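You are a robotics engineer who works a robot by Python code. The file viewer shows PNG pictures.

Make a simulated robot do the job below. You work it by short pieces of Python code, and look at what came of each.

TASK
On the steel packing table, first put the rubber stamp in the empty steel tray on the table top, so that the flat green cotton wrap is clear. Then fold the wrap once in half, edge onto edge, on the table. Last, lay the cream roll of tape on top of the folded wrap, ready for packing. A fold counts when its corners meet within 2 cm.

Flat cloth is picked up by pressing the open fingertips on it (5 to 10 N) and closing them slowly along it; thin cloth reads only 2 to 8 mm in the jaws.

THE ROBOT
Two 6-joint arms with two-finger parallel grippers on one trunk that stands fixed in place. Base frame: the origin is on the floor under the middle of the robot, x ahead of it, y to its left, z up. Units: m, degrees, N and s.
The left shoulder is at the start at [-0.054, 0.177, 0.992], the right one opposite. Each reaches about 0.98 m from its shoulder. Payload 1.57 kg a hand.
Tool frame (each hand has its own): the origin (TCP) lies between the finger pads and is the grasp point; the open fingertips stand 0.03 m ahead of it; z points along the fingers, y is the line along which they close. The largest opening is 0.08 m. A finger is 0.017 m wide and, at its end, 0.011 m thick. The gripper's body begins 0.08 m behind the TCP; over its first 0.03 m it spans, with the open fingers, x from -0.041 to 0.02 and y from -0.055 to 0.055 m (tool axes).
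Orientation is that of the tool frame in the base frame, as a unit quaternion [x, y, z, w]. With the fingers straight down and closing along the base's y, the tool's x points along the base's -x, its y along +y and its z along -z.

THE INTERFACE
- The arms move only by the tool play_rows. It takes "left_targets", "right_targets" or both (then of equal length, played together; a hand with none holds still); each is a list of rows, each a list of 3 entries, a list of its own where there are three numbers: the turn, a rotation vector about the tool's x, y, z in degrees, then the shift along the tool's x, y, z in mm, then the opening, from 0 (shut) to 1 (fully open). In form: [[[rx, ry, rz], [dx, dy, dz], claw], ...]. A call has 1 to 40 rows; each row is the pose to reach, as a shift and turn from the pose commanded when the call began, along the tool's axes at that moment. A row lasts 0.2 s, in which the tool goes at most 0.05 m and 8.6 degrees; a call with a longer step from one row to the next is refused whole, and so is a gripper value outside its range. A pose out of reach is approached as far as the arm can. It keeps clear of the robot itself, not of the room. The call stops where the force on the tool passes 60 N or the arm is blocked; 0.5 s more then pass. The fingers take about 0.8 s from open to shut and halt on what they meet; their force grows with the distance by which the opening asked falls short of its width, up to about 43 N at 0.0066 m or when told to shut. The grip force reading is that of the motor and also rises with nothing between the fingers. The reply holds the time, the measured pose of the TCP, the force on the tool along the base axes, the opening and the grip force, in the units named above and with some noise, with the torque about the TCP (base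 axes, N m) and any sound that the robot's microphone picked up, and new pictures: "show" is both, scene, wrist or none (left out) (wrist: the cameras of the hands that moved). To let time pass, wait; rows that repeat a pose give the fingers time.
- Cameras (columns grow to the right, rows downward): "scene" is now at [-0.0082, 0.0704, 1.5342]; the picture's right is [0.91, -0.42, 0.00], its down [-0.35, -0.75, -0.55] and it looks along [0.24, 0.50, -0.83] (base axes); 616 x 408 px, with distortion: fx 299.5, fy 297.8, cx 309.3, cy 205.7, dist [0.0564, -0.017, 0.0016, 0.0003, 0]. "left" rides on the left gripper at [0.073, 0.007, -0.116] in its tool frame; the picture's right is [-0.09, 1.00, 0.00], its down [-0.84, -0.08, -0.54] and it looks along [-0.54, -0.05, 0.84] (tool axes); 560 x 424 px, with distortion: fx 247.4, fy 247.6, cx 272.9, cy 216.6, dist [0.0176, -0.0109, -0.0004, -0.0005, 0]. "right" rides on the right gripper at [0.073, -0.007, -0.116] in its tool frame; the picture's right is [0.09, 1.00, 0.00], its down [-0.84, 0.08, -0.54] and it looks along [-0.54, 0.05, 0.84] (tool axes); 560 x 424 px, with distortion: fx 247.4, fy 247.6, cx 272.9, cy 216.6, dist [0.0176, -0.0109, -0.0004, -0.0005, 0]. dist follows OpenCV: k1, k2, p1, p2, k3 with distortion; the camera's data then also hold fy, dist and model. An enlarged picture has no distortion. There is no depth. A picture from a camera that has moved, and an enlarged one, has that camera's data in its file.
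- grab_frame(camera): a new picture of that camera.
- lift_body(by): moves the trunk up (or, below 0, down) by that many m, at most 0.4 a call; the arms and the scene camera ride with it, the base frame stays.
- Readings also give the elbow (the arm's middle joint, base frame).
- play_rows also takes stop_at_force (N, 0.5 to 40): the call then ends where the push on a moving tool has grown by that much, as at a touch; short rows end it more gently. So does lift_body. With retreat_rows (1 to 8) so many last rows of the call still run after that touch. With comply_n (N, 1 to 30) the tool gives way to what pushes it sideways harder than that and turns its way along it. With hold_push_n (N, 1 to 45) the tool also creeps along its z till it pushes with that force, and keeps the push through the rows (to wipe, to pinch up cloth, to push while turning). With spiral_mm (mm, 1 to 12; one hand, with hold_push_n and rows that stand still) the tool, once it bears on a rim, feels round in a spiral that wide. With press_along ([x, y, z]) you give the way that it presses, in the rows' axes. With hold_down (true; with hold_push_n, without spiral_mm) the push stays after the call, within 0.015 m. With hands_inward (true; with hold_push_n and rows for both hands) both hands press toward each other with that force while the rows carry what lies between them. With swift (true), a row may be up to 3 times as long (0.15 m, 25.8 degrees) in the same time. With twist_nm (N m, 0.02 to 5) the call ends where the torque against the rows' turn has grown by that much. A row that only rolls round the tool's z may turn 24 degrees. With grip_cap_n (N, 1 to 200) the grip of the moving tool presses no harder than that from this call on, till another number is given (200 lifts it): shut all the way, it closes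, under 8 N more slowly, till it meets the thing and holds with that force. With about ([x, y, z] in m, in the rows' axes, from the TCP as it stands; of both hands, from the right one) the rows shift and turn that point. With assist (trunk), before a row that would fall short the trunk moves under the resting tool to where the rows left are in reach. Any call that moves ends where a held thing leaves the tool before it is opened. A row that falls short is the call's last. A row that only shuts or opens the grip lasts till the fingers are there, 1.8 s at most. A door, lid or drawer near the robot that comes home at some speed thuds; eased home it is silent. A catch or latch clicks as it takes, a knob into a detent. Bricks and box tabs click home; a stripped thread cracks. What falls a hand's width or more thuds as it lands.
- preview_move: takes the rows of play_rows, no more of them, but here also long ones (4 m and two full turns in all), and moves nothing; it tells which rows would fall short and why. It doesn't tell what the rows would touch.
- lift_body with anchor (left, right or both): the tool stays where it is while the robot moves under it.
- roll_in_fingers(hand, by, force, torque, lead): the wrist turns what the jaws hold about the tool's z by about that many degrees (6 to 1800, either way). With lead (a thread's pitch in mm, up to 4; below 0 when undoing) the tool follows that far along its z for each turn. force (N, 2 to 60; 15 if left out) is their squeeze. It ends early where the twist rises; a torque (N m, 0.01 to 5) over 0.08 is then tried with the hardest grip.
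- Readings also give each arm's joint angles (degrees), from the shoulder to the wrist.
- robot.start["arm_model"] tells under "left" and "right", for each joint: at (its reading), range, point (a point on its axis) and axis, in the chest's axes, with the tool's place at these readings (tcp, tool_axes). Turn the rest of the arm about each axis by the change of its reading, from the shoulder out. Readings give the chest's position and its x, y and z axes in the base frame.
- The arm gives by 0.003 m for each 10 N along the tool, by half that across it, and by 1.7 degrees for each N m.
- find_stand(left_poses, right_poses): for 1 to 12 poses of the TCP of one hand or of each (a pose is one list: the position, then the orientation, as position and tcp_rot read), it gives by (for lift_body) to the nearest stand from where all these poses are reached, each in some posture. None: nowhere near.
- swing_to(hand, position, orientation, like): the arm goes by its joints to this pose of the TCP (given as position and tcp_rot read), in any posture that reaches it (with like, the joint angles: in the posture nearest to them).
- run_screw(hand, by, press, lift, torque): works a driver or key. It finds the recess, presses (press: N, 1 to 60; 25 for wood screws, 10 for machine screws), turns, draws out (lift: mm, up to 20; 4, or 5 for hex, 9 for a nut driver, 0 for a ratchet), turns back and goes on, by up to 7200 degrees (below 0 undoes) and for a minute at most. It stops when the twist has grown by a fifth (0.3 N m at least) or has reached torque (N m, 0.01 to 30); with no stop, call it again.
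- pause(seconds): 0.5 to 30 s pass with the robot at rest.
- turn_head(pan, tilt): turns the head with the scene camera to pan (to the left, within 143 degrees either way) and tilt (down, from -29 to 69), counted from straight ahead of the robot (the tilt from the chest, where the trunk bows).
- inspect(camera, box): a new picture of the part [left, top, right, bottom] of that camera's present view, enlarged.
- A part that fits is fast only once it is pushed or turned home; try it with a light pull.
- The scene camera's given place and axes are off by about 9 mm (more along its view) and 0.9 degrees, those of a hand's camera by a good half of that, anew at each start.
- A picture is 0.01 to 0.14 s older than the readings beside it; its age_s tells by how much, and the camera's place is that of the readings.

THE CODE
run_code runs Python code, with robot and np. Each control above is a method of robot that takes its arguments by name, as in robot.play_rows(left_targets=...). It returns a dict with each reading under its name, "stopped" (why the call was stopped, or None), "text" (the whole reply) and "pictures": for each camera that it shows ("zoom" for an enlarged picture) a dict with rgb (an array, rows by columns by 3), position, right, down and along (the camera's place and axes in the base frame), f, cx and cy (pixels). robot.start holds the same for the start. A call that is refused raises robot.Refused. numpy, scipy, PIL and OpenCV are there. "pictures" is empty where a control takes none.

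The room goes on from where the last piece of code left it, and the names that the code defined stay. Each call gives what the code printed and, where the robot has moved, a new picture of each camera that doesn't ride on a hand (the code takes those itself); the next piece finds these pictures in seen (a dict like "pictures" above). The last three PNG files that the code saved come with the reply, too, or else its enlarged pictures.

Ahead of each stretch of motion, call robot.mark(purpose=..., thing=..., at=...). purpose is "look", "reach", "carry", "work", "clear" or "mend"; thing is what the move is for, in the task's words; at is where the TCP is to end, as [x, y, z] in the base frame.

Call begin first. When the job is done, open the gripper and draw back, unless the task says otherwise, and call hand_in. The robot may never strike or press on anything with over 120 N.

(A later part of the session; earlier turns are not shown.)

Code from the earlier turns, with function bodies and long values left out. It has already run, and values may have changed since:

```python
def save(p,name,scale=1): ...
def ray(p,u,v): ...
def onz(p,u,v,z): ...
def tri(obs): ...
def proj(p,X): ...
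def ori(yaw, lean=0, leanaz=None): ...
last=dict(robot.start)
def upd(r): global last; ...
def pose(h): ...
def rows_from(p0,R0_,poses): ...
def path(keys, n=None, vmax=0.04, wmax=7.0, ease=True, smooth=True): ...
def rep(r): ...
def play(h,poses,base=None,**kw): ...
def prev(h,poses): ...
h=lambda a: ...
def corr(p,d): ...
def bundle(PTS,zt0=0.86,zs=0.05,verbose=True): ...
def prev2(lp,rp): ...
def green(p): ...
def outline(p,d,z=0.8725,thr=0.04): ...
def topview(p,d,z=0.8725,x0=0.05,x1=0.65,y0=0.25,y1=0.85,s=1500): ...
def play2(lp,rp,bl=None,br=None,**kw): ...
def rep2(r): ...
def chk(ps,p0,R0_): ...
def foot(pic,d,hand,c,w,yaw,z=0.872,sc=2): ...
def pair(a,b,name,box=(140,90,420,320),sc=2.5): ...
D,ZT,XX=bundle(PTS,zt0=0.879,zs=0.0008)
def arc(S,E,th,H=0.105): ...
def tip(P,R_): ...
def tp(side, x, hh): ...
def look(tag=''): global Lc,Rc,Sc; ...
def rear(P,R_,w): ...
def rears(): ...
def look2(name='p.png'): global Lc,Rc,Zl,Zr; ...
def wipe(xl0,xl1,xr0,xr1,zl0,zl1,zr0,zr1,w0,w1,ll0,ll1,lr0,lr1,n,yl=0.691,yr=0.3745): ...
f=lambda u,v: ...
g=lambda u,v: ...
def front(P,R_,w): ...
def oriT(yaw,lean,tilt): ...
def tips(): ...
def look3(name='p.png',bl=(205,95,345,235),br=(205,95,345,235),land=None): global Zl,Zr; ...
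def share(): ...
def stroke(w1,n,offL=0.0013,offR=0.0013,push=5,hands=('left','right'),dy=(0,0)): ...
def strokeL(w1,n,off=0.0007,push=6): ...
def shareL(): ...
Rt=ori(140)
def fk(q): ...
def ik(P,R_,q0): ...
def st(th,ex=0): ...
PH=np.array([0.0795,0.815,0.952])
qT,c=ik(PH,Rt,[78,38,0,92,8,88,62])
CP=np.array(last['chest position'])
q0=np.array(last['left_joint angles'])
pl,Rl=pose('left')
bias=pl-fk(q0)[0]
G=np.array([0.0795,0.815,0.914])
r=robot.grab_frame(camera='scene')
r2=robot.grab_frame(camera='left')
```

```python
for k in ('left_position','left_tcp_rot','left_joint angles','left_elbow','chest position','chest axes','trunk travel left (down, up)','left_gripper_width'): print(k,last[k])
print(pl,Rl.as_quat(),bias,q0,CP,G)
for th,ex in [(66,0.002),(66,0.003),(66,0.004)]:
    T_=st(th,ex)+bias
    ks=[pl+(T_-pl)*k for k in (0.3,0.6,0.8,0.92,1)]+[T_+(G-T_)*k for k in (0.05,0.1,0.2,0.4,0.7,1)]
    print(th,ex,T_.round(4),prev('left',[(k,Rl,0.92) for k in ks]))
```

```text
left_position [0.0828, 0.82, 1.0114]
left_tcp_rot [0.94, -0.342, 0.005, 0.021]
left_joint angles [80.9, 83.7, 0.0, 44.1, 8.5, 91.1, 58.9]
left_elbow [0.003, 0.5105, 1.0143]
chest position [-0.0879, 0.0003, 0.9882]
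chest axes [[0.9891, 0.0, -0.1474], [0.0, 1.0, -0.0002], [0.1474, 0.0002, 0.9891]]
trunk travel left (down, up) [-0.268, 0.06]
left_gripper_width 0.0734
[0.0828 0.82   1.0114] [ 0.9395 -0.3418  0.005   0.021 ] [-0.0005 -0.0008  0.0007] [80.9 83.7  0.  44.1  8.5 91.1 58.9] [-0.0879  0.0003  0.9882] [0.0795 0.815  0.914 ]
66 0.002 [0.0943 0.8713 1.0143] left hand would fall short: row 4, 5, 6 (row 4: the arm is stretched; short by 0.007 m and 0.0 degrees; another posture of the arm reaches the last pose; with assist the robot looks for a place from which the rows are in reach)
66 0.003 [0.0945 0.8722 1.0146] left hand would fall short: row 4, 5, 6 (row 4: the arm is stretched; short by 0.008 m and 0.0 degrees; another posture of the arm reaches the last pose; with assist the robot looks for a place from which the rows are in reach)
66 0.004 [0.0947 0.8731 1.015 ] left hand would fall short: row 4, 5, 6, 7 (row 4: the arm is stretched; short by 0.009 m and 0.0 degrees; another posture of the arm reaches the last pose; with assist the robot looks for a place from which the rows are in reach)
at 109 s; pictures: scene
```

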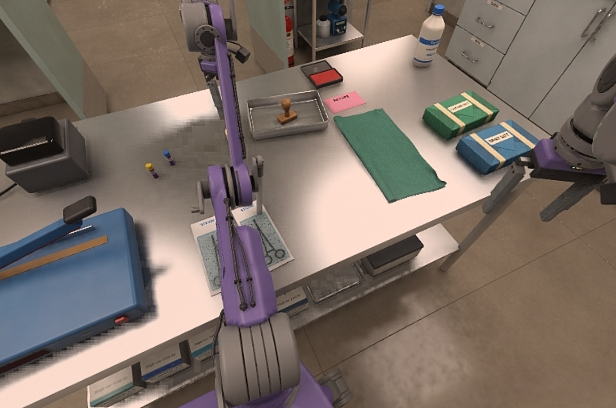

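```python
print(Rt.as_quat(), np.degrees((Rl.inv()*Rt).as_rotvec()))
print(fk(np.array([80.9,66,0,66,9.2,88.7,58.9]))[1].as_quat())
for th,ex in [(66,0.0),(66,0.001),(66,0.002),(66,0.003),(66,0.004),(65,0.003),(67,0.002)]:
    T_=st(th,ex)+bias
    ks=[pl+(T_-pl)*k for k in (0.3,0.6,0.8,0.92,1)]+[T_+(G-T_)*k for k in (0.05,0.1,0.2,0.4,0.7,1)]
    print(th,ex,T_.round(4),prev('left',[(k,Rt,0.92) for k in ks]))
```

```text
[-0.9397  0.342   0.      0.    ] [ 2.0644 -1.3609  0.0142]
[-0.9394  0.3426 -0.0072  0.001 ]
66 0.0 [0.0938 0.8695 1.0135] left hand would fall short: row 9, 10, 11 (row 9: joint 2 at its end (1 is at the shoulder); short by 0.011 m and 0.0 degrees; another posture of the arm reaches the last pose; with assist the robot looks for a place from which the rows are in reach)
66 0.001 [0.0941 0.8704 1.0139] every row is in reach
66 0.002 [0.0943 0.8713 1.0143] every row is in reach
66 0.003 [0.0945 0.8722 1.0146] every row is in reach
66 0.004 [0.0947 0.8731 1.015 ] left hand would fall short: row 5 (row 5: the arm is stretched; short by 0.004 m and 0.0 degrees; another posture of the arm reaches the last pose; with assist the robot looks for a place from which the rows are in reach)
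65 0.003 [0.0953 0.8675 1.0252] every row is in reach
67 0.002 [0.0934 0.8759 1.0037] every row is in reach
at 109 s; pictures: scene
```

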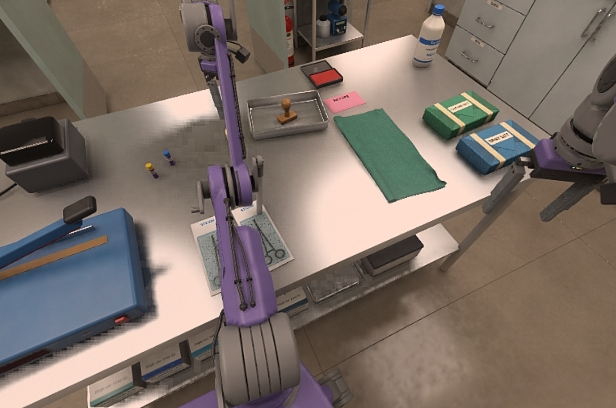

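```python
T_=st(66,0.0025)+bias
ks=[pl+(T_-pl)*k for k in (0.3,0.6,0.8,0.92,1)]+[T_+(G-T_)*k for k in (0.05,0.1,0.2)]
robot.mark(purpose='mend',thing='cream roll of tape',at=[float(x) for x in ks[-1]])
r=play('left',[(k,Rt,0.92) for k in ks]); rep(r); print(r['text'][:300])
```

```text
stopped None; time 111.2; left_position [0.0929, 0.8616, 0.9945]; left_tcp_rot [0.94, -0.341, -0.001, -0.003]; left_contact_force [-0.1, -1.1, -0.6]; left_gripper_width 0.0734; left_finger_force 0.0; left_joint angles [80.5, 79.6, 0.0, 53.6, 8.4, 88.3, 59.4]; left_elbow [0.0052, 0.5108, 1.036]; chest position [-0.0867, 0.0006, 0.9873]; 
time: 111.2
left_position: [0.0929, 0.8616, 0.9945]
left_tcp_rot: [0.94, -0.341, -0.001, -0.003]
left_contact_force: [-0.1, -1.1, -0.6]
left_torque: [0.02, -0.01, 0.0]
left_gripper_width: 0.0734
left_finger_force: 0.0
left_joint angles: [80.5, 79.6, 0.0, 53.6, 8.4, 88.3, 59.4]
left_elbow: [0.0052, 0
at 111 s; pictures: scene
```

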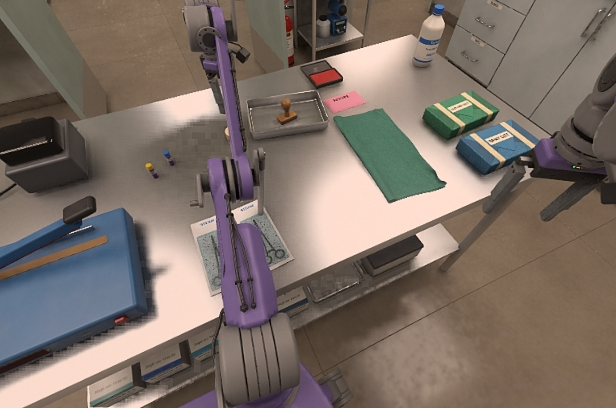

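```python
pl,Rl=pose('left'); q0=np.array(last['left_joint angles'],float)
CP=np.array(last['chest position']); CA=np.array(last['chest axes']).T
bias=pl-fk(q0)[0]; print(bias,CA)
for j,m in enumerate(robot.start['arm_model']['left']['joints']): print(j,m)
def radial(th):
    a=np.radians(q0[0]);t=np.radians(th);return CA@np.array([np.sin(t)*np.cos(a),np.sin(t)*np.sin(a),np.cos(t)])
for th in (64,67,69):
  for ex in (0,0.001,0.002,0.003,0.005,0.008):
    T_=st(th,ex)+bias
    for n in (2,3):
        ks=[pl+(T_-pl)*k for k in np.linspace(0,1,n+1)[1:]]+[T_+(G-T_)*k for k in (0.15,0.4,0.7,1)]
        t=prev('left',[(k,Rt,0.92) for k in ks])
        print(th,ex,n,T_.round(4),'DOWN' if 'joint 2' in t or t.count(',')>2 else 'up  ',t[:90])
```

```text
[-0.0003  0.0002  0.0016] [[ 0.989   0.      0.1481]
 [-0.0001  1.      0.0003]
 [-0.1481 -0.0003  0.989 ]]
Traceback (most recent call last):
  File "code85", line 4, in <module>
    for j,m in enumerate(robot.start['arm_model']['left']['joints']): print(j,m)
                         ~~~~~~~~~~~~~~~~~~~~~~~~~~~~~~~~^^^^^^^^^^
KeyError: 'joints'
at 111 s; pictures: none, as the robot has not moved
```

```python
print(robot.start['arm_model']['left'])
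def radial(th):
    a=np.radians(q0[0]);t=np.radians(th);return CA@np.array([np.sin(t)*np.cos(a),np.sin(t)*np.sin(a),np.cos(t)])
for th in (64,67,69):
  for ex in (0,0.001,0.002,0.003,0.005,0.008):
    T_=st(th,ex)+bias
    for n in (2,3):
        ks=[pl+(T_-pl)*k for k in np.linspace(0,1,n+1)[1:]]+[T_+(G-T_)*k for k in (0.15,0.4,0.7,1)]
        t=prev('left',[(k,Rt,0.92) for k in ks])
        print(th,ex,n,T_.round(4),t[:110])
```

```text
{'at': [30.39, 7.71, 0.0, 70.96, 4.1, 82.93, -30.62], 'range': [[-129.0, 129.0], [-52.0, 84.0], [0.0, 0.0], [28.0, 167.0], [-164.0, 164.0], [-115.0, 115.0], [-172.0, 172.0]], 'point': [[0.03, 0.1766, -0.1619], [0.03, 0.1766, 0.0], [0.0419, 0.1835, 0.102], [0.0697, 0.1999, 0.3401], [0.328, 0.3513, 0.4435], [0.4143, 0.4019, 0.4435], [0.4235, 0.402, 0.3791]], 'axis': [[0.0, 0.0, 1.0], [0.0, 0.0, 0.0], [0.0, 0.0, 0.0], [0.0, 0.0, 0.0], [-0.8626, -0.5059, 0.0], [-0.5046, 0.8604, -0.0714], [-0.1421, -0.0011, 0.9899]], 'slides': [False, False, False, False, False, False, False], 'tcp': [0.4456, 0.4022, 0.2257], 'tool_axes': [[-0.9899, -0.0004, -0.1421], [-0.0005, 1.0, 0.0011], [0.1421, 0.0011, -0.9899]]}
64 0 2 [0.1016 0.8602 1.0334] every row is in reach
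64 0 3 [0.1016 0.8602 1.0334] every row is in reach
64 0.001 2 [0.1018 0.8611 1.0339] every row is in reach
64 0.001 3 [0.1018 0.8611 1.0339] every row is in reach
64 0.002 2 [0.102  0.862  1.0343] left hand would fall short: row 2 (row 2: the arm is stretched; short by 0.005 m and 0.0 degrees; another post
64 0.002 3 [0.102  0.862  1.0343] left hand would fall short: row 3 (row 3: the arm is stretched; short by 0.005 m and 0.0 degrees; another post
64 0.003 2 [0.1023 0.8629 1.0347] left hand would fall short: row 2 (row 2: the arm is stretched; short by 0.008 m and 0.0 degrees; another post
64 0.003 3 [0.1023 0.8629 1.0347] left hand would fall short: row 3 (row 3: the arm is stretched; short by 0.007 m and 0.0 degrees; another post
64 0.005 2 [0.1027 0.8647 1.0355] left hand would fall short: row 2 (row 2: the arm is stretched; short by 0.011 m and 0.0 degrees; another post
64 0.005 3 [0.1027 0.8647 1.0355] left hand would fall short: row 3, 5, 6, 7 (row 3: the arm is stretched; short by 0.011 m and 0.0 degrees; ano
64 0.008 2 [0.1033 0.8673 1.0367] left hand would fall short: row 2 (row 2: the arm is stretched; short by 0.015 m and 0.0 degrees; another post
64 0.008 3 [0.1033 0.8673 1.0367] left hand would fall short: row 3 (row 3: the arm is stretched; short by 0.015 m and 0.0 degrees; another post
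67 0 2 [0.0993 0.8744 1.002 ] every row is in reach
67 0 3 [0.0993 0.8744 1.002 ] every row is in reach
67 0.001 2 [0.0995 0.8753 1.0024] every row is in reach
67 0.001 3 [0.0995 0.8753 1.0024] every row is in reach
67 0.002 2 [0.0997 0.8762 1.0027] every row is in reach
67 0.002 3 [0.0997 0.8762 1.0027] left hand would fall short: row 3 (row 3: the arm is stretched; short by 0.003 m and 0.0 degrees; another post
67 0.003 2 [0.0999 0.8771 1.0031] left hand would fall short: row 2 (row 2: the arm is stretched; short by 0.004 m and 0.0 degrees; another post
67 0.003 3 [0.0999 0.8771 1.0031] left hand would fall short: row 3 (row 3: the arm is stretched; short by 0.004 m and 0.0 degrees; another post
67 0.005 2 [0.1003 0.8789 1.0038] left hand would fall short: row 2 (row 2: the arm is stretched; short by 0.006 m and 0.0 degrees; another post
67 0.005 3 [0.1003 0.8789 1.0038] left hand would fall short: row 3, 5, 6, 7 (row 3: the arm is stretched; short by 0.007 m and 0.0 degrees; ano
67 0.008 2 [0.101  0.8816 1.0049] left hand would fall short: row 2 (row 2: the arm is stretched; short by 0.009 m and 0.0 degrees; another post
67 0.008 3 [0.101  0.8816 1.0049] left hand would fall short: row 3 (row 3: the arm is stretched; short by 0.009 m and 0.0 degrees; another post
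69 0 2 [0.0975 0.8829 0.9807] every row is in reach
69 0 3 [0.0975 0.8829 0.9807] every row is in reach
69 0.001 2 [0.0978 0.8838 0.981 ] every row is in reach
69 0.001 3 [0.0978 0.8838 0.981 ] left hand would fall short: row 3, 5, 6, 7 (row 3: the arm is stretched; short by 0.003 m and 0.0 degrees; ano
69 0.002 2 [0.098  0.8847 0.9813] left hand would fall short: row 2 (row 2: the arm is stretched; short by 0.004 m and 0.0 degrees; another post
69 0.002 3 [0.098  0.8847 0.9813] left hand would fall short: row 3 (row 3: the arm is stretched; short by 0.004 m and 0.0 degrees; another post
69 0.003 2 [0.0982 0.8856 0.9816] left hand would fall short: row 2 (row 2: the arm is stretched; short by 0.005 m and 0.0 degrees; another post
69 0.003 3 [0.0982 0.8856 0.9816] left hand would fall short: row 3 (row 3: the arm is stretched; short by 0.005 m and 0.0 degrees; another post
69 0.005 2 [0.0986 0.8875 0.9823] left hand would fall short: row 2 (row 2: the arm is stretched; short by 0.007 m and 0.0 degrees; another post
69 0.005 3 [0.0986 0.8875 0.9823] left hand would fall short: row 3 (row 3: the arm is stretched; short by 0.009 m and 0.0 degrees; another post
69 0.008 2 [0.0992 0.8902 0.9833] left hand would fall short: row 2 (row 2: the arm is stretched; short by 0.011 m and 0.0 degrees; another post
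69 0.008 3 [0.0992 0.8902 0.9833] left hand would fall short: row 3, 5, 6, 7 (row 3: the arm is stretched; short by 0.013 m and 0.0 degrees; ano
at 111 s; pictures: scene
```

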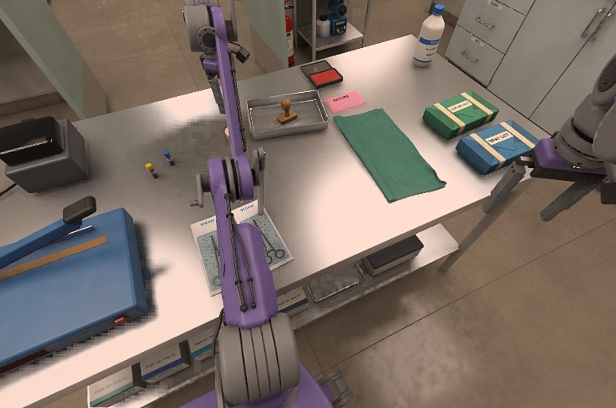

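```python
T_=st(67,0.002)+bias
ks=[pl+(T_-pl)*k for k in (0.5,1)]
robot.mark(purpose='mend',thing='cream roll of tape',at=[float(x) for x in T_])
r=play('left',[(k,Rt,0.92) for k in ks]); rep(r); print(r['text'][:200])
```

```text
stopped None; time 111.9; left_position [0.0979, 0.8732, 1.0025]; left_tcp_rot [0.94, -0.342, 0.0, 0.003]; left_contact_force [0.5, 0.1, 0.1]; left_gripper_width 0.0734; left_finger_force 0.0; left_joint angles [80.3, 68.5, 0.0, 65.4, 8.2, 88.8, 59.6]; left_elbow [0.0143, 0.4928, 1.1027]; chest position [-0.0867, 0.0001, 0.9873]; 
time: 111.9
left_position: [0.0979, 0.8732, 1.0025]
left_tcp_rot: [0.94, -0.342, 0.0, 0.003]
left_contact_force: [0.5, 0.1, 0.1]
left_torque: [-0.01, 0.0, -0.01]
left_gripper_width: 0.0734
left_finger
at 112 s; pictures: scene
```

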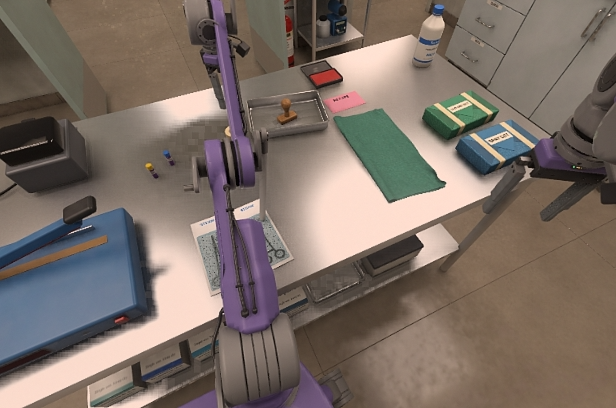

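```python
pc=T_.copy()  # commanded
def prevb(poses,base):
    return robot.preview_move(left_targets=rows_from(base[0],base[1],poses))['text']
d=radial(67); tg=CA@np.array([np.cos(np.radians(67))*np.cos(np.radians(80.3)),np.cos(np.radians(67))*np.sin(np.radians(80.3)),-np.sin(np.radians(67))])
tail=lambda T:[T+(G-T)*k for k in (0.15,0.4,0.7,1)]
print('direct',prevb([(k,Rt,0.92) for k in tail(pc)],(pc,Rt))[:120])
for e in (-0.003,-0.002,-0.001,0,0.001,0.002,0.003):
    T2=pc+d*e
    print(e,prevb([(k,Rt,0.92) for k in [T2]+tail(T2)],(pc,Rt))[:120])
for s in (-0.03,-0.015,0.015,0.03):
  for e in (-0.002,-0.001):
    T2=pc+d*(e-s*s/2/0.66)+tg*s
    print('tang',s,e,prevb([(k,Rt,0.92) for k in [T2]+tail(T2)],(pc,Rt))[:120])
```

```text
direct every row is in reach
-0.003 every row is in reach
-0.002 every row is in reach
-0.001 every row is in reach
0 every row is in reach
0.001 every row is in reach
0.002 every row is in reach
0.003 every row is in reach
tang -0.03 -0.002 every row is in reach
tang -0.03 -0.001 every row is in reach
tang -0.015 -0.002 every row is in reach
tang -0.015 -0.001 every row is in reach
tang 0.015 -0.002 every row is in reach
tang 0.015 -0.001 every row is in reach
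tang 0.03 -0.002 every row is in reach
tang 0.03 -0.001 every row is in reach
at 112 s; pictures: scene
```

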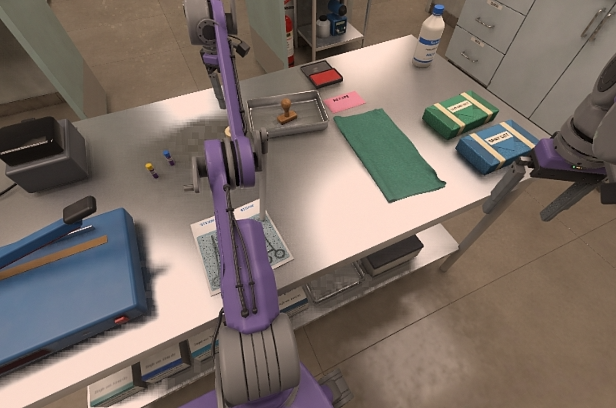

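```python
ks=[pc+(G-pc)*k for k in (0.12,0.25)]
robot.mark(purpose='reach',thing='cream roll of tape',at=[float(x) for x in ks[-1]])
r=play('left',[(k,Rt,0.92) for k in ks],base=(pc,Rt)); rep(r); print(r['text'][:200]); pc=ks[-1]
```

```text
stopped None; time 112.7; left_position [0.0938, 0.8585, 0.9795]; left_tcp_rot [0.939, -0.343, -0.001, 0.001]; left_contact_force [-0.1, 0.2, -0.1]; left_gripper_width 0.0734; left_finger_force 0.0; left_joint angles [80.2, 82.8, 0.0, 52.5, 8.3, 88.6, 59.7]; left_elbow [0.0087, 0.5139, 1.0198]; chest position [-0.0869, 0.0002, 0.9868]; 
time: 112.7
left_position: [0.0938, 0.8585, 0.9795]
left_tcp_rot: [0.939, -0.343, -0.001, 0.001]
left_contact_force: [-0.1, 0.2, -0.1]
left_torque: [0.02, 0.0, 0.01]
left_gripper_width: 0.0734
left_fi
at 113 s; pictures: scene
```

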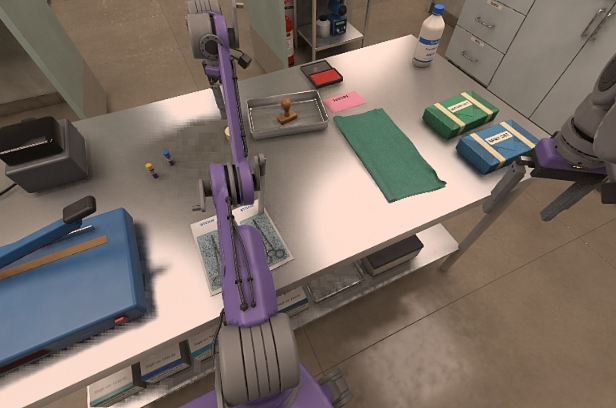

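```python
pl,Rl=pose('left'); q0=np.array(last['left_joint angles'],float)
CP=np.array(last['chest position']); CA=np.array(last['chest axes']).T
bias=pl-fk(q0)[0]
T_=st(67,0.006)+bias; print(bias,T_)
ks=[pl+(T_-pl)*k for k in (0.55,1)]
robot.mark(purpose='mend',thing='cream roll of tape',at=[float(x) for x in T_])
r=play('left',[(k,Rt,0.92) for k in ks]); rep(r); print(r['text'][:200], [ (k,v) for k,v in r.items() if 'reach' in k or 'short' in k])
```

```text
[0.0001 0.0001 0.0013] [0.1043 0.8785 1.0031]
stopped None; time 113.6; left_position [0.1017, 0.8728, 1.0001]; left_tcp_rot [0.939, -0.343, 0.0, 0.001]; left_contact_force [-0.4, 0.1, 0.0]; left_gripper_width 0.0734; left_finger_force 0.1; left_joint angles [80.0, 67.7, 0.0, 66.4, 8.4, 88.6, 59.9]; left_elbow [0.0161, 0.4885, 1.1057]; chest position [-0.087, 0.0006, 0.9868]; 
time: 113.6
left_position: [0.1017, 0.8728, 1.0001]
left_tcp_rot: [0.939, -0.343, 0.0, 0.001]
left_contact_force: [-0.4, 0.1, 0.0]
left_torque: [-0.01, 0.01, 0.03]
left_gripper_width: 0.0734
left_fing [('left hand out of reach, approached as far as the arm can', 'row 2 (row 2: the arm is stretched; short by 0.006 m and 0.0 degrees)')]
at 114 s; pictures: scene
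```

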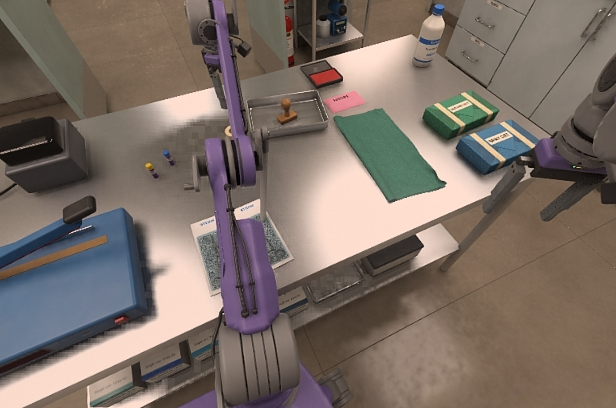

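```python
pl,Rl=pose('left'); q0=np.array(last['left_joint angles'],float)
T_=pl+radial(67)*0.02
robot.mark(purpose='mend',thing='cream roll of tape',at=[float(x) for x in pl])
r=play('left',[(T_,Rt,0.92)]); rep(r); print([ (k,v) for k,v in r.items() if 'reach' in k or 'short' in k])
```

```text
stopped None; time 114.0; left_position [0.1037, 0.8746, 0.9998]; left_tcp_rot [0.939, -0.343, 0.0, 0.0]; left_contact_force [0.7, 0.7, -0.4]; left_gripper_width 0.0734; left_finger_force 0.0; left_joint angles [80.0, 68.8, 0.0, 65.2, 8.4, 88.5, 59.9]; left_elbow [0.0148, 0.4907, 1.1027]; chest position [-0.0869, 0.0005, 0.9868]; 
[('left hand out of reach, approached as far as the arm can', 'row 1 (row 1: the arm is stretched; short by 0.02 m and 0.0 degrees)')]
at 114 s; pictures: scene
```

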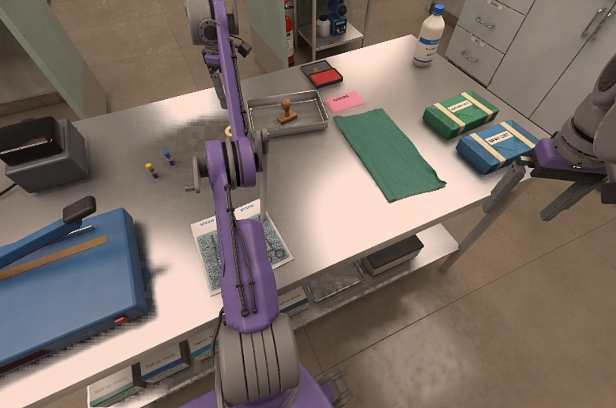

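```python
r=robot.grab_frame(camera='left'); print(r['text'][:900]); print(r.keys())
```

```text
taken
dict_keys(['stopped', 'text', 'taken', 'pictures'])
at 114 s; pictures: none, as the robot has not moved
```

```python
r=upd(robot.pause(seconds=0.5)); rep(r)
```

```text
stopped None; time 114.5; left_position [0.1037, 0.8744, 0.9999]; left_tcp_rot [0.939, -0.343, 0.0, 0.0]; left_contact_force [-0.2, -0.1, -0.2]; left_gripper_width 0.0734; left_finger_force 0.1; left_joint angles [80.0, 68.8, 0.0, 65.2, 8.4, 88.5, 59.9]; left_elbow [0.0148, 0.4907, 1.1027]; chest position [-0.0869, 0.0004, 0.9868];
at 115 s; pictures: scene
```

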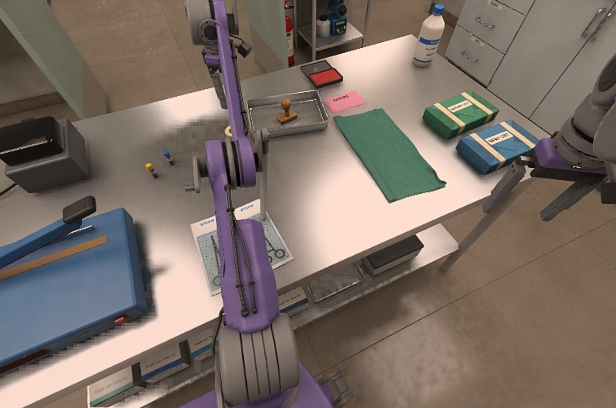

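```python
def xdiff(): q=last['left_joint angles']; return q[3]-q[1]
def tang(th):
    a=np.radians(q0[0]);t=np.radians(th);return CA@np.array([np.cos(t)*np.cos(a),np.cos(t)*np.sin(a),-np.sin(t)])
robot.mark(purpose='mend',thing='cream roll of tape',at=[float(x) for x in pose('left')[0]])
for ex,s in [(0.045,0.0),(0.010,-0.005),(0.03,-0.005)]:
    pl,Rl=pose('left'); q0=np.array(last['left_joint angles'],float); th=(q0[1]+q0[3])/2
    T_=pl+radial(th)*ex+tang(th)*s
    r=play('left',[(T_,Rt,0.92)]); print(ex,s,round(xdiff(),1),r['time'],r['left_position'],r['left_joint angles'],r['chest position'],[v for k,v in r.items() if 'reach' in k])
    if xdiff()>1.0 or abs(r['chest position'][2]-0.987)>0.01: break
```

```text
0.045 0.0 -3.6 114.8 [0.1037, 0.8743, 1.0] [80.0, 68.8, 0.0, 65.2, 8.4, 88.5, 59.9] [-0.0869, 0.0003, 0.9868] ['row 1 (row 1: the arm is stretched; short by 0.044 m and 0.0 degrees)']
0.01 -0.005 -2.5 115.3 [0.1034, 0.8734, 1.0006] [80.0, 68.2, 0.0, 65.7, 8.4, 88.5, 59.9] [-0.0868, 0.0003, 0.9869] ['row 1 (row 1: the arm is stretched; short by 0.012 m and 0.0 degrees)']
0.03 -0.005 -2.5 115.6 [0.1033, 0.8735, 1.0006] [80.0, 68.2, 0.0, 65.7, 8.4, 88.5, 59.9] [-0.0869, 0.0004, 0.9868] ['row 1 (row 1: the arm is stretched; short by 0.031 m and 0.0 degrees)']
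at 116 s; pictures: scene
```

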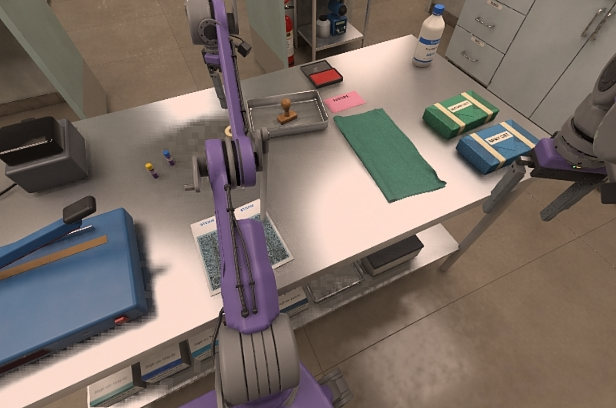

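```python
pl,Rl=pose('left'); q0=np.array(last['left_joint angles'],float); th=(q0[1]+q0[3])/2
CP=np.array(last['chest position']); CA=np.array(last['chest axes']).T
d=radial(th)
def side(ks):
    T=ks[-1] if len(ks) else pl
    t=prev('left',[(k,Rt,0.92) for k in list(ks)+[T+(G-T)*k for k in (0.15,0.4,0.7,1)]])
    n=len(ks)+4
    return 'U' if t.startswith('every') else ('D' if f'{n} (' in t else 'u')
print('direct',side([]))
for e in (-0.004,-0.002,-0.001,-0.0005,0,0.0005,0.001,0.002,0.004):
    print(e,[side([pl+d*e+tang(th)*0.0005*i for i in range(k)]) for k in (1,2,3,4,5)])
print('via depth')
for dep in (0.002,0.004,0.008,0.015):
    print(dep,[side([pl-d*dep,pl+d*e]) for e in (-0.002,-0.001,-0.0005,0,0.0005,0.001,0.002,0.004)])
```

```text
direct U
-0.004 ['U', 'U', 'U', 'U', 'U']
-0.002 ['U', 'U', 'U', 'U', 'U']
-0.001 ['U', 'U', 'U', 'U', 'U']
-0.0005 ['U', 'U', 'U', 'U', 'U']
0 ['U', 'U', 'U', 'U', 'U']
0.0005 ['U', 'U', 'U', 'U', 'U']
0.001 ['U', 'D', 'U', 'U', 'U']
0.002 ['U', 'U', 'U', 'U', 'U']
0.004 ['u', 'u', 'u', 'u', 'u']
via depth
0.002 ['U', 'U', 'U', 'U', 'U', 'U', 'U', 'u']
0.004 ['U', 'U', 'U', 'U', 'U', 'U', 'D', 'u']
0.008 ['U', 'U', 'U', 'U', 'U', 'U', 'U', 'u']
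0.015 ['U', 'U', 'U', 'U', 'U', 'U', 'U', 'u']
at 116 s; pictures: scene
```

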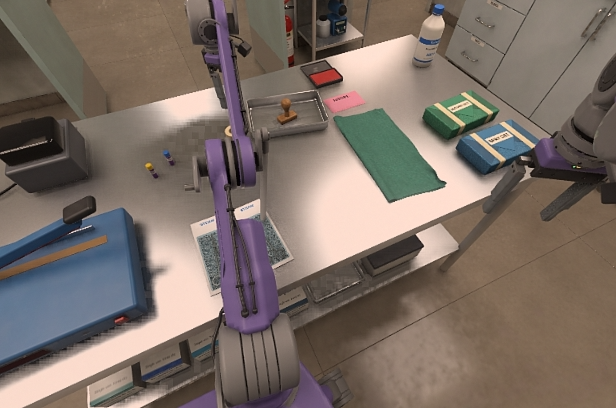

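```python
CP0,CA0=CP.copy(),CA.copy()
def chest(z):
    s=0.1481+0.6*(0.987-z);c=np.sqrt(1-s*s)
    return np.array([-0.0869-0.2*(0.987-z),0.0003,z]),np.array([[c,0,-s],[0,1,0],[s,0,c]]).T
Tc=np.array([0.0795,0.815])
def gpose(c,yaw,phi,ztip):
    R_=ori(yaw,-phi,yaw); zt=R_.apply([0,0,1.])
    # lowest finger corner at ztip; pads centred on the roll at 8 mm over that corner +
    z=ztip+0.03*np.cos(np.radians(phi))+0.0085*np.sin(np.radians(phi))
    zc=ztip+0.013
    s=(z-zc)/np.cos(np.radians(phi))
    P=np.array([c[0],c[1],zc])-zt*s
    return P,R_
for zc in (0.957,0.965,0.975):
    CP,CA=chest(zc)
    for yaw in (78,100,110,120):
        out=[]
        for phi in range(14,36,1):
            P,R_=gpose(Tc,yaw,phi,0.883)
            q,cst=ik(P,R_,[80,83,0,60,8,105,20])
            if cst<0.05 and q[1]>q[3] and q[1]<84: out.append((phi,round(q[1],1),round(q[3],1),round(q[4]),round(q[5])))
        print(zc,yaw,out)
CP,CA=CP0,CA0
r=robot.grab_frame(camera='left'); pL=r['pictures']['left']; save(pL,'l.png',2)
r=robot.inspect(camera='scene',box=[170,130,310,270]); save(r['pictures']['zoom'],'z.png',1)
```

```text
0.957 78 [(17, np.float64(82.8), np.float64(61.0), 9, 105), (18, np.float64(81.3), np.float64(63.1), 9, 106), (19, np.float64(79.4), np.float64(65.5), 9, 107), (20, np.float64(76.5), np.float64(69.1), 9, 108)]
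0.957 100 [(18, np.float64(84.0), np.float64(60.8), 15, 106), (19, np.float64(82.7), np.float64(62.6), 15, 107), (20, np.float64(81.3), np.float64(64.6), 16, 108), (21, np.float64(79.4), np.float64(67.1), 16, 109), (22, np.float64(76.0), np.float64(71.2), 16, 110)]
0.957 110 [(21, np.float64(83.1), np.float64(63.3), 19, 108), (22, np.float64(81.8), np.float64(65.2), 20, 109), (23, np.float64(80.1), np.float64(67.5), 20, 109), (24, np.float64(77.5), np.float64(70.8), 21, 110)]
0.957 120 [(24, np.float64(83.9), np.float64(63.8), 24, 109), (25, np.float64(82.9), np.float64(65.4), 24, 109), (26, np.float64(81.6), np.float64(67.3), 25, 110), (27, np.float64(80.0), np.float64(69.6), 26, 111), (28, np.float64(76.7), np.float64(73.6), 26, 112)]
0.965 78 [(18, np.float64(83.3), np.float64(62.5), 9, 106), (19, np.float64(81.7), np.float64(64.6), 8, 107), (20, np.float64(79.6), np.float64(67.3), 8, 108), (21, np.float64(75.6), np.float64(72.0), 8, 109)]
0.965 100 [(20, np.float64(83.3), np.float64(64.0), 15, 108), (21, np.float64(81.7), np.float64(66.1), 16, 109), (22, np.float64(79.6), np.float64(68.9), 16, 110)]
0.965 110 [(22, np.float64(83.7), np.float64(64.6), 19, 109), (23, np.float64(82.4), np.float64(66.5), 20, 109), (24, np.float64(80.6), np.float64(69.0), 20, 110), (25, np.float64(77.4), np.float64(72.9), 21, 111)]
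0.965 120 [(26, np.float64(83.7), np.float64(66.6), 25, 110), (27, np.float64(82.4), np.float64(68.5), 25, 111), (28, np.float64(80.6), np.float64(71.0), 26, 112)]
0.975 78 [(20, np.float64(82.5), np.float64(66.1), 8, 108), (21, np.float64(80.3), np.float64(69.0), 8, 109)]
0.975 100 [(22, np.float64(82.6), np.float64(67.6), 16, 110), (23, np.float64(80.4), np.float64(70.5), 16, 111)]
0.975 110 [(24, np.float64(83.4), np.float64(67.8), 20, 110), (25, np.float64(81.5), np.float64(70.3), 20, 111), (26, np.float64(77.9), np.float64(74.8), 21, 112)]
0.975 120 [(28, np.float64(83.5), np.float64(69.7), 26, 112), (29, np.float64(81.7), np.float64(72.1), 26, 113)]
at 116 s; pictures: l.png, z.png
```

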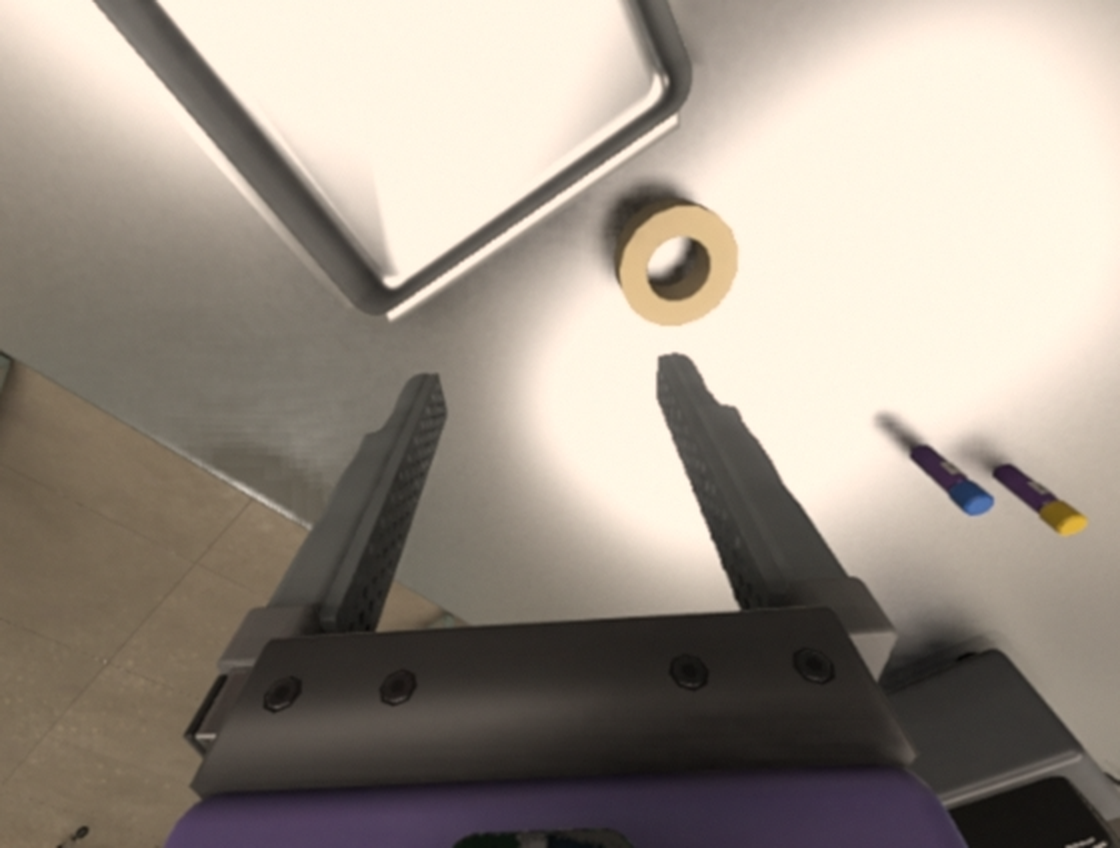

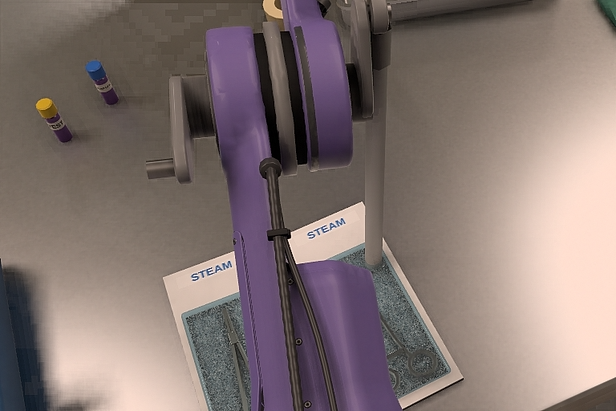

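```python
import cv2
cL=corr(pL,D['l'])
im=pL['rgb'].astype(int)
m=((im[...,0]-im[...,2])>55)&(im[...,0]>190)
m[:80]=0;m[175:]=0;m[:,:295]=0;m[:,385:]=0
cs,_=cv2.findContours(m.astype(np.uint8),cv2.RETR_EXTERNAL,cv2.CHAIN_APPROX_NONE);c=max(cs,key=len)[:,0]
Pz=np.array([onz(cL,u,v,0.904) for u,v in c])[:,:2]
A=np.c_[2*Pz,np.ones(len(Pz))];s=np.linalg.lstsq(A,(Pz**2).sum(1),rcond=None)[0];print('tape',s[:2],2*np.sqrt(s[2]+s[0]**2+s[1]**2))
for uv in [(389,320),(530,222),(678,124),(690,80)]:
    print('rim',uv,onz(cL,*h(uv),0.913).round(4),onz(cL,*h(uv),0.905).round(4))
# finger outline in the tool frame, on the plane x=+0.0085
pl,Rl=pose('left')
o=Rl.inv().apply(np.array(cL['position'])-pl)
for uv in [(438,375),(418,376),(388,428),(364,436),(340,485),(300,560),(662,355),(688,357),(716,403),(737,408),(780,480),(830,560)]:
    P=onz(cL,*h(uv),0.9);dv=Rl.inv().apply(P-np.array(cL['position']))
    t=(0.0085-o[0])/dv[0];print(uv,(o+dv*t).round(4))
```

```text
tape [0.08   0.8172] 0.049192734707241725
rim (389, 320) [0.1558 0.9193 0.913 ] [0.1556 0.9231 0.905 ]
rim (530, 222) [0.1396 0.8471 0.913 ] [0.1388 0.8483 0.905 ]
rim (678, 124) [0.1244 0.7865 0.913 ] [0.123  0.7853 0.905 ]
rim (690, 80) [0.1318 0.7758 0.913 ] [0.1307 0.7742 0.905 ]
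(438, 375) [ 0.0085 -0.0373  0.0316]
(418, 376) [ 0.0085 -0.0443  0.0321]
(388, 428) [ 0.0085 -0.0456 -0.0013]
(364, 436) [ 0.0085 -0.0516 -0.0047]
(340, 485) [ 0.0085 -0.0506 -0.0268]
(300, 560) [ 0.0085 -0.0501 -0.0509]
(662, 355) [0.0085 0.0389 0.0328]
(688, 357) [0.0085 0.0468 0.0295]
(716, 403) [ 0.0085  0.047  -0.0017]
(737, 408) [ 0.0085  0.0516 -0.0052]
(780, 480) [ 0.0085  0.0507 -0.0366]
(830, 560) [ 0.0085  0.0504 -0.0595]
at 116 s; pictures: none, as the robot has not moved
```

```python
Tc=np.array([0.080,0.816])
pl,Rl=pose('left')
robot.mark(purpose='reach',thing='cream roll of tape',at=[float(pl[0]),float(pl[1]),float(pl[2]-0.03)])
r=upd(robot.lift_body(by=-0.03)); rep(r); print(r['chest axes'], r['right_position'])
```

```text
stopped None; time 116.7; left_position [0.0965, 0.8716, 0.969]; left_tcp_rot [0.94, -0.342, -0.006, 0.003]; left_contact_force [0.0, -0.2, 0.4]; left_gripper_width 0.0734; left_finger_force 0.0; left_joint angles [80.0, 66.6, 0.0, 67.3, 8.8, 88.6, 59.9]; left_elbow [0.0113, 0.4835, 1.0768]; chest position [-0.0939, -0.0001, 0.9582]; 
[[0.986, 0.0002, -0.1668], [-0.0001, 1.0, 0.0008], [0.1668, -0.0008, 0.986]] [0.421, 0.1776, 1.0929]
at 117 s; pictures: scene
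```

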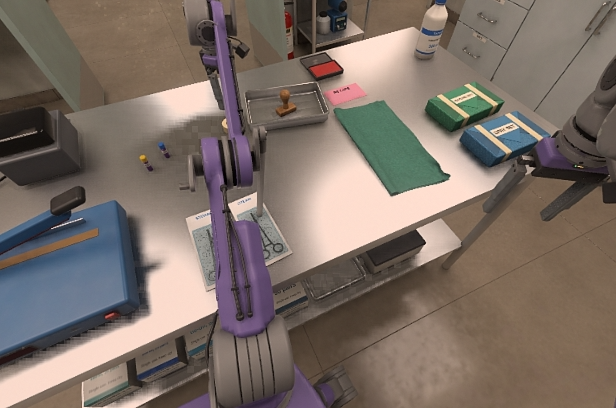

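```python
pl,Rl=pose('left'); q0=np.array(last['left_joint angles'],float); th=(q0[1]+q0[3])/2
CP=np.array(last['chest position']); CA=np.array(last['chest axes']).T
print('preview direct',side([]))
ks=[pl+np.array([-0.004,-0.015,-0.001]),pl+np.array([-0.007,-0.025,-0.002])]
print(ik(ks[-1],Rt,[80,80,0,50,8,88,60]))
robot.mark(purpose='reach',thing='cream roll of tape',at=[float(x) for x in ks[-1]])
r=play('left',[(k,Rt,0.92) for k in ks]); rep(r)
```

```text
preview direct U
(array([80.4377, 81.828 ,  0.    , 49.2604,  9.4803, 88.4592, 59.4189]), np.float64(9.840361175325408e-19))
stopped None; time 117.5; left_position [0.0888, 0.8465, 0.9657]; left_tcp_rot [0.94, -0.342, 0.0, -0.002]; left_contact_force [0.0, -0.4, 0.5]; left_gripper_width 0.0734; left_finger_force 0.1; left_joint angles [80.3, 50.6, 0.0, 83.2, 9.5, 88.2, 59.5]; left_elbow [0.0142, 0.4353, 1.161]; chest position [-0.0955, 0.0002, 0.9581];
at 118 s; pictures: scene
```

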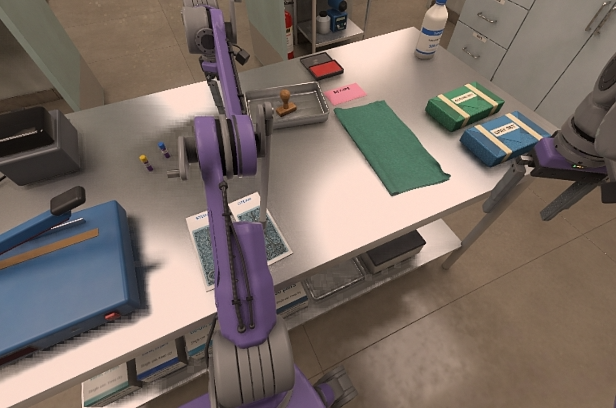

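```python
r=robot.grab_frame(camera='left'); pL=r['pictures']['left']; save(pL,'l.png',2)
cL=corr(pL,D['l'])
def tapefit(pic,cam,z=0.904):
    im=pic['rgb'].astype(int)
    m=((im[...,0]-im[...,2])>55)&(im[...,0]>190)&(im[...,1]>160)
    u0,v0=proj(cam,np.array([Tc[0],Tc[1],z]))[:2] if np.ndim(proj(cam,np.array([Tc[0],Tc[1],z])))==1 else proj(cam,np.array([Tc[0],Tc[1],z]))[0]
    yy,xx=np.mgrid[:m.shape[0],:m.shape[1]]; m&=(np.hypot(xx-u0,yy-v0)<60)
    cs,_=cv2.findContours(m.astype(np.uint8),cv2.RETR_EXTERNAL,cv2.CHAIN_APPROX_NONE);c=max(cs,key=len)[:,0]
    Pz=np.array([onz(cam,u,v,z) for u,v in c])[:,:2]
    A=np.c_[2*Pz,np.ones(len(Pz))];s=np.linalg.lstsq(A,(Pz**2).sum(1),rcond=None)[0]
    return s[:2],2*np.sqrt(s[2]+s[0]**2+s[1]**2)
print(tapefit(pL,cL))
pl,Rl=pose('left'); q0=np.array(last['left_joint angles'],float)
CP=np.array(last['chest position']); CA=np.array(last['chest axes']).T
G=np.array([0.080,0.816,0.915])
down=path([(pl,Rl,0.92),(np.array([0.0805,0.819,0.948]),Rt,0.92),(G,Rt,0.92)],vmax=0.015)
print(len(down),[p.round(4) for p,_,_ in down],prev('left',down))
for P,yaw in [(G,140),((0.08,0.81,0.96),140),((0.13,0.72,0.99),130),((0.3,0.62,0.99),120),((0.46,0.55,0.96),100),((0.46,0.55,0.918),100)]:
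    print(P,yaw,ik(np.array(P),ori(yaw),q0)[0].round(1))
r=robot.inspect(camera='scene',box=[320,85,470,215]); save(r['pictures']['zoom'],'z.png',1); pz=r['pictures']['zoom']
```

```text
(array([0.0793, 0.8158]), np.float64(0.04246982229160115))
7 [array([0.0876, 0.8426, 0.9646]), array([0.0842, 0.8317, 0.9604]), array([0.0811, 0.8214, 0.9527]), array([0.0803, 0.818 , 0.9432]), array([0.0801, 0.8165, 0.9304]), array([0.08  , 0.816 , 0.9191]), array([0.08 , 0.816, 0.915])] every row is in reach
[0.08  0.816 0.915] 140 [79.9 43.4  0.  98.3  9.5 88.3 59.9]
(0.08, 0.81, 0.96) 140 [80.5 41.1  0.  91.9  9.5 88.4 59.4]
(0.13, 0.72, 0.99) 130 [74.5 25.5  0.  94.3  9.3 87.4 55.3]
(0.3, 0.62, 0.99) 120 [54.3 22.   0.  90.7  7.8 84.4 65.3]
(0.46, 0.55, 0.96) 100 [37.8 34.2  0.  85.   5.9 82.4 61.8]
(0.46, 0.55, 0.918) 100 [37.4 35.1  0.  91.9  5.9 82.4 62.2]
at 118 s; pictures: scene, l.png, z.png
```

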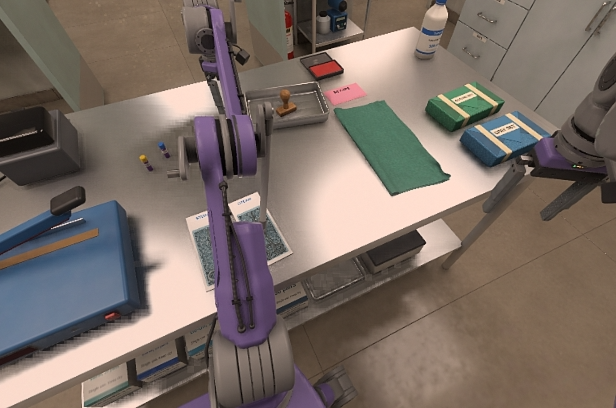

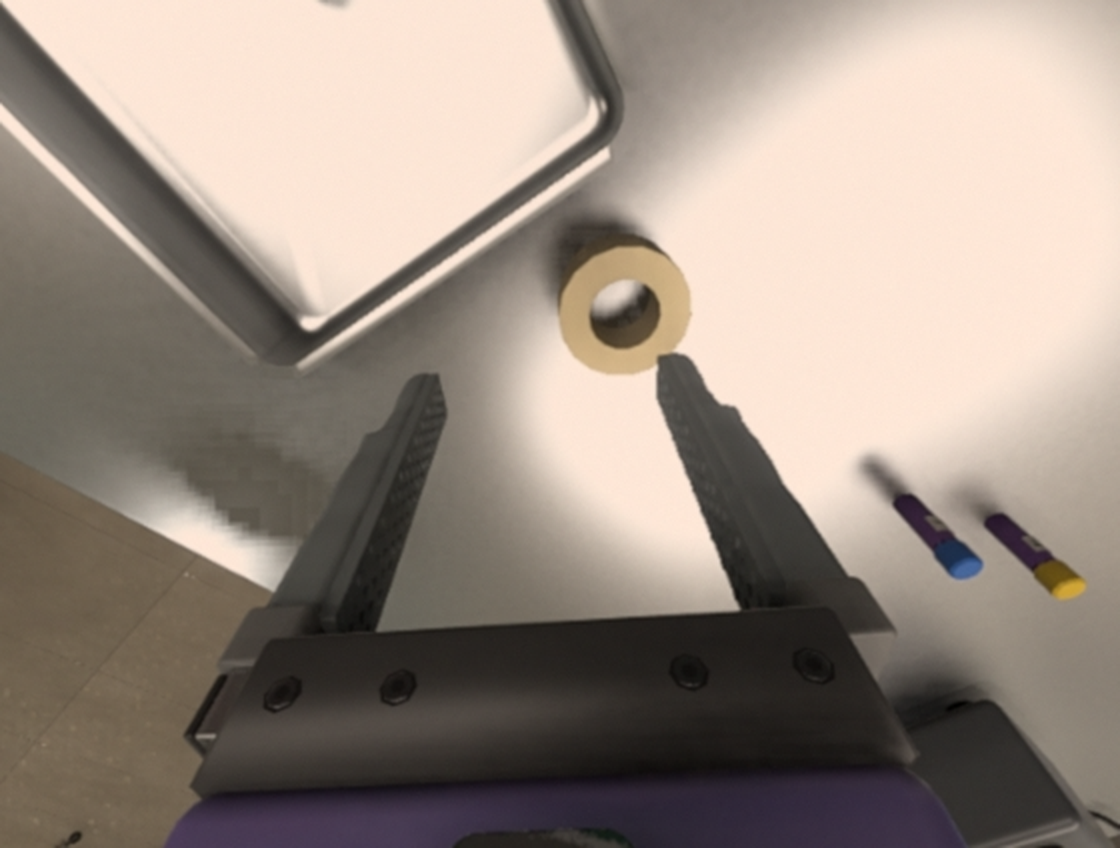

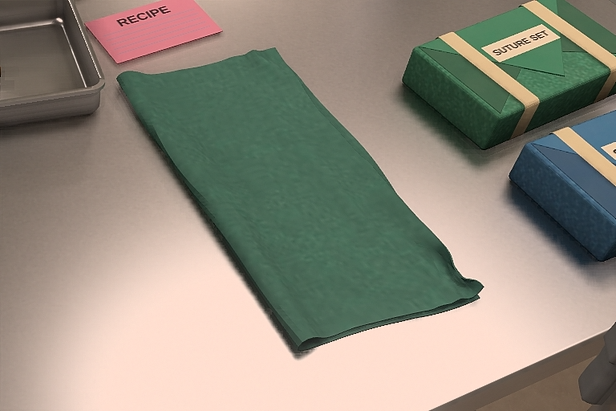

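```python
G=np.array([0.0798,0.816,0.9165])
down=path([(pl,Rl,0.92),(np.array([0.0803,0.819,0.948]),Rt,0.92),(G,Rt,0.92)],vmax=0.015)
robot.mark(purpose='reach',thing='cream roll of tape',at=[float(x) for x in G])
r=play('left',down,show='wrist'); rep(r); save(r['pictures']['left'],'l.png',2)
if r['stopped'] is None and np.linalg.norm(np.array(r['left_position'])-G)<0.004 and np.linalg.norm(r['left_contact_force'])<3:
    r=upd(robot.play_rows(left_targets=[[[0,0,0],[0,0,0],0.0]],grip_cap_n=15,show='wrist')); rep(r); save(r['pictures']['left'],'l2.png',2)
```

```text
stopped None; time 119.4; left_position [0.0797, 0.8166, 0.9169]; left_tcp_rot [0.94, -0.342, -0.001, -0.001]; left_contact_force [-0.3, -0.1, 0.5]; left_gripper_width 0.0734; left_finger_force 0.0; left_joint angles [80.0, 43.4, 0.0, 98.1, 9.4, 88.2, 59.9]; left_elbow [0.0162, 0.408, 1.1933]; chest position [-0.0955, 0.0001, 0.9581]; 
stopped None; time 121.5; left_position [0.0795, 0.8167, 0.9171]; left_tcp_rot [0.939, -0.343, -0.001, 0.002]; left_contact_force [-0.6, 0.5, 0.9]; left_gripper_width 0.0508; left_finger_force 12.3; left_joint angles [80.0, 43.8, 0.0, 97.8, 9.3, 88.6, 60.0]; left_elbow [0.0155, 0.4092, 1.1905]; chest position [-0.0955, 0.0002, 0.9581];
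at 122 s; pictures: scene, l.png, l2.png
```

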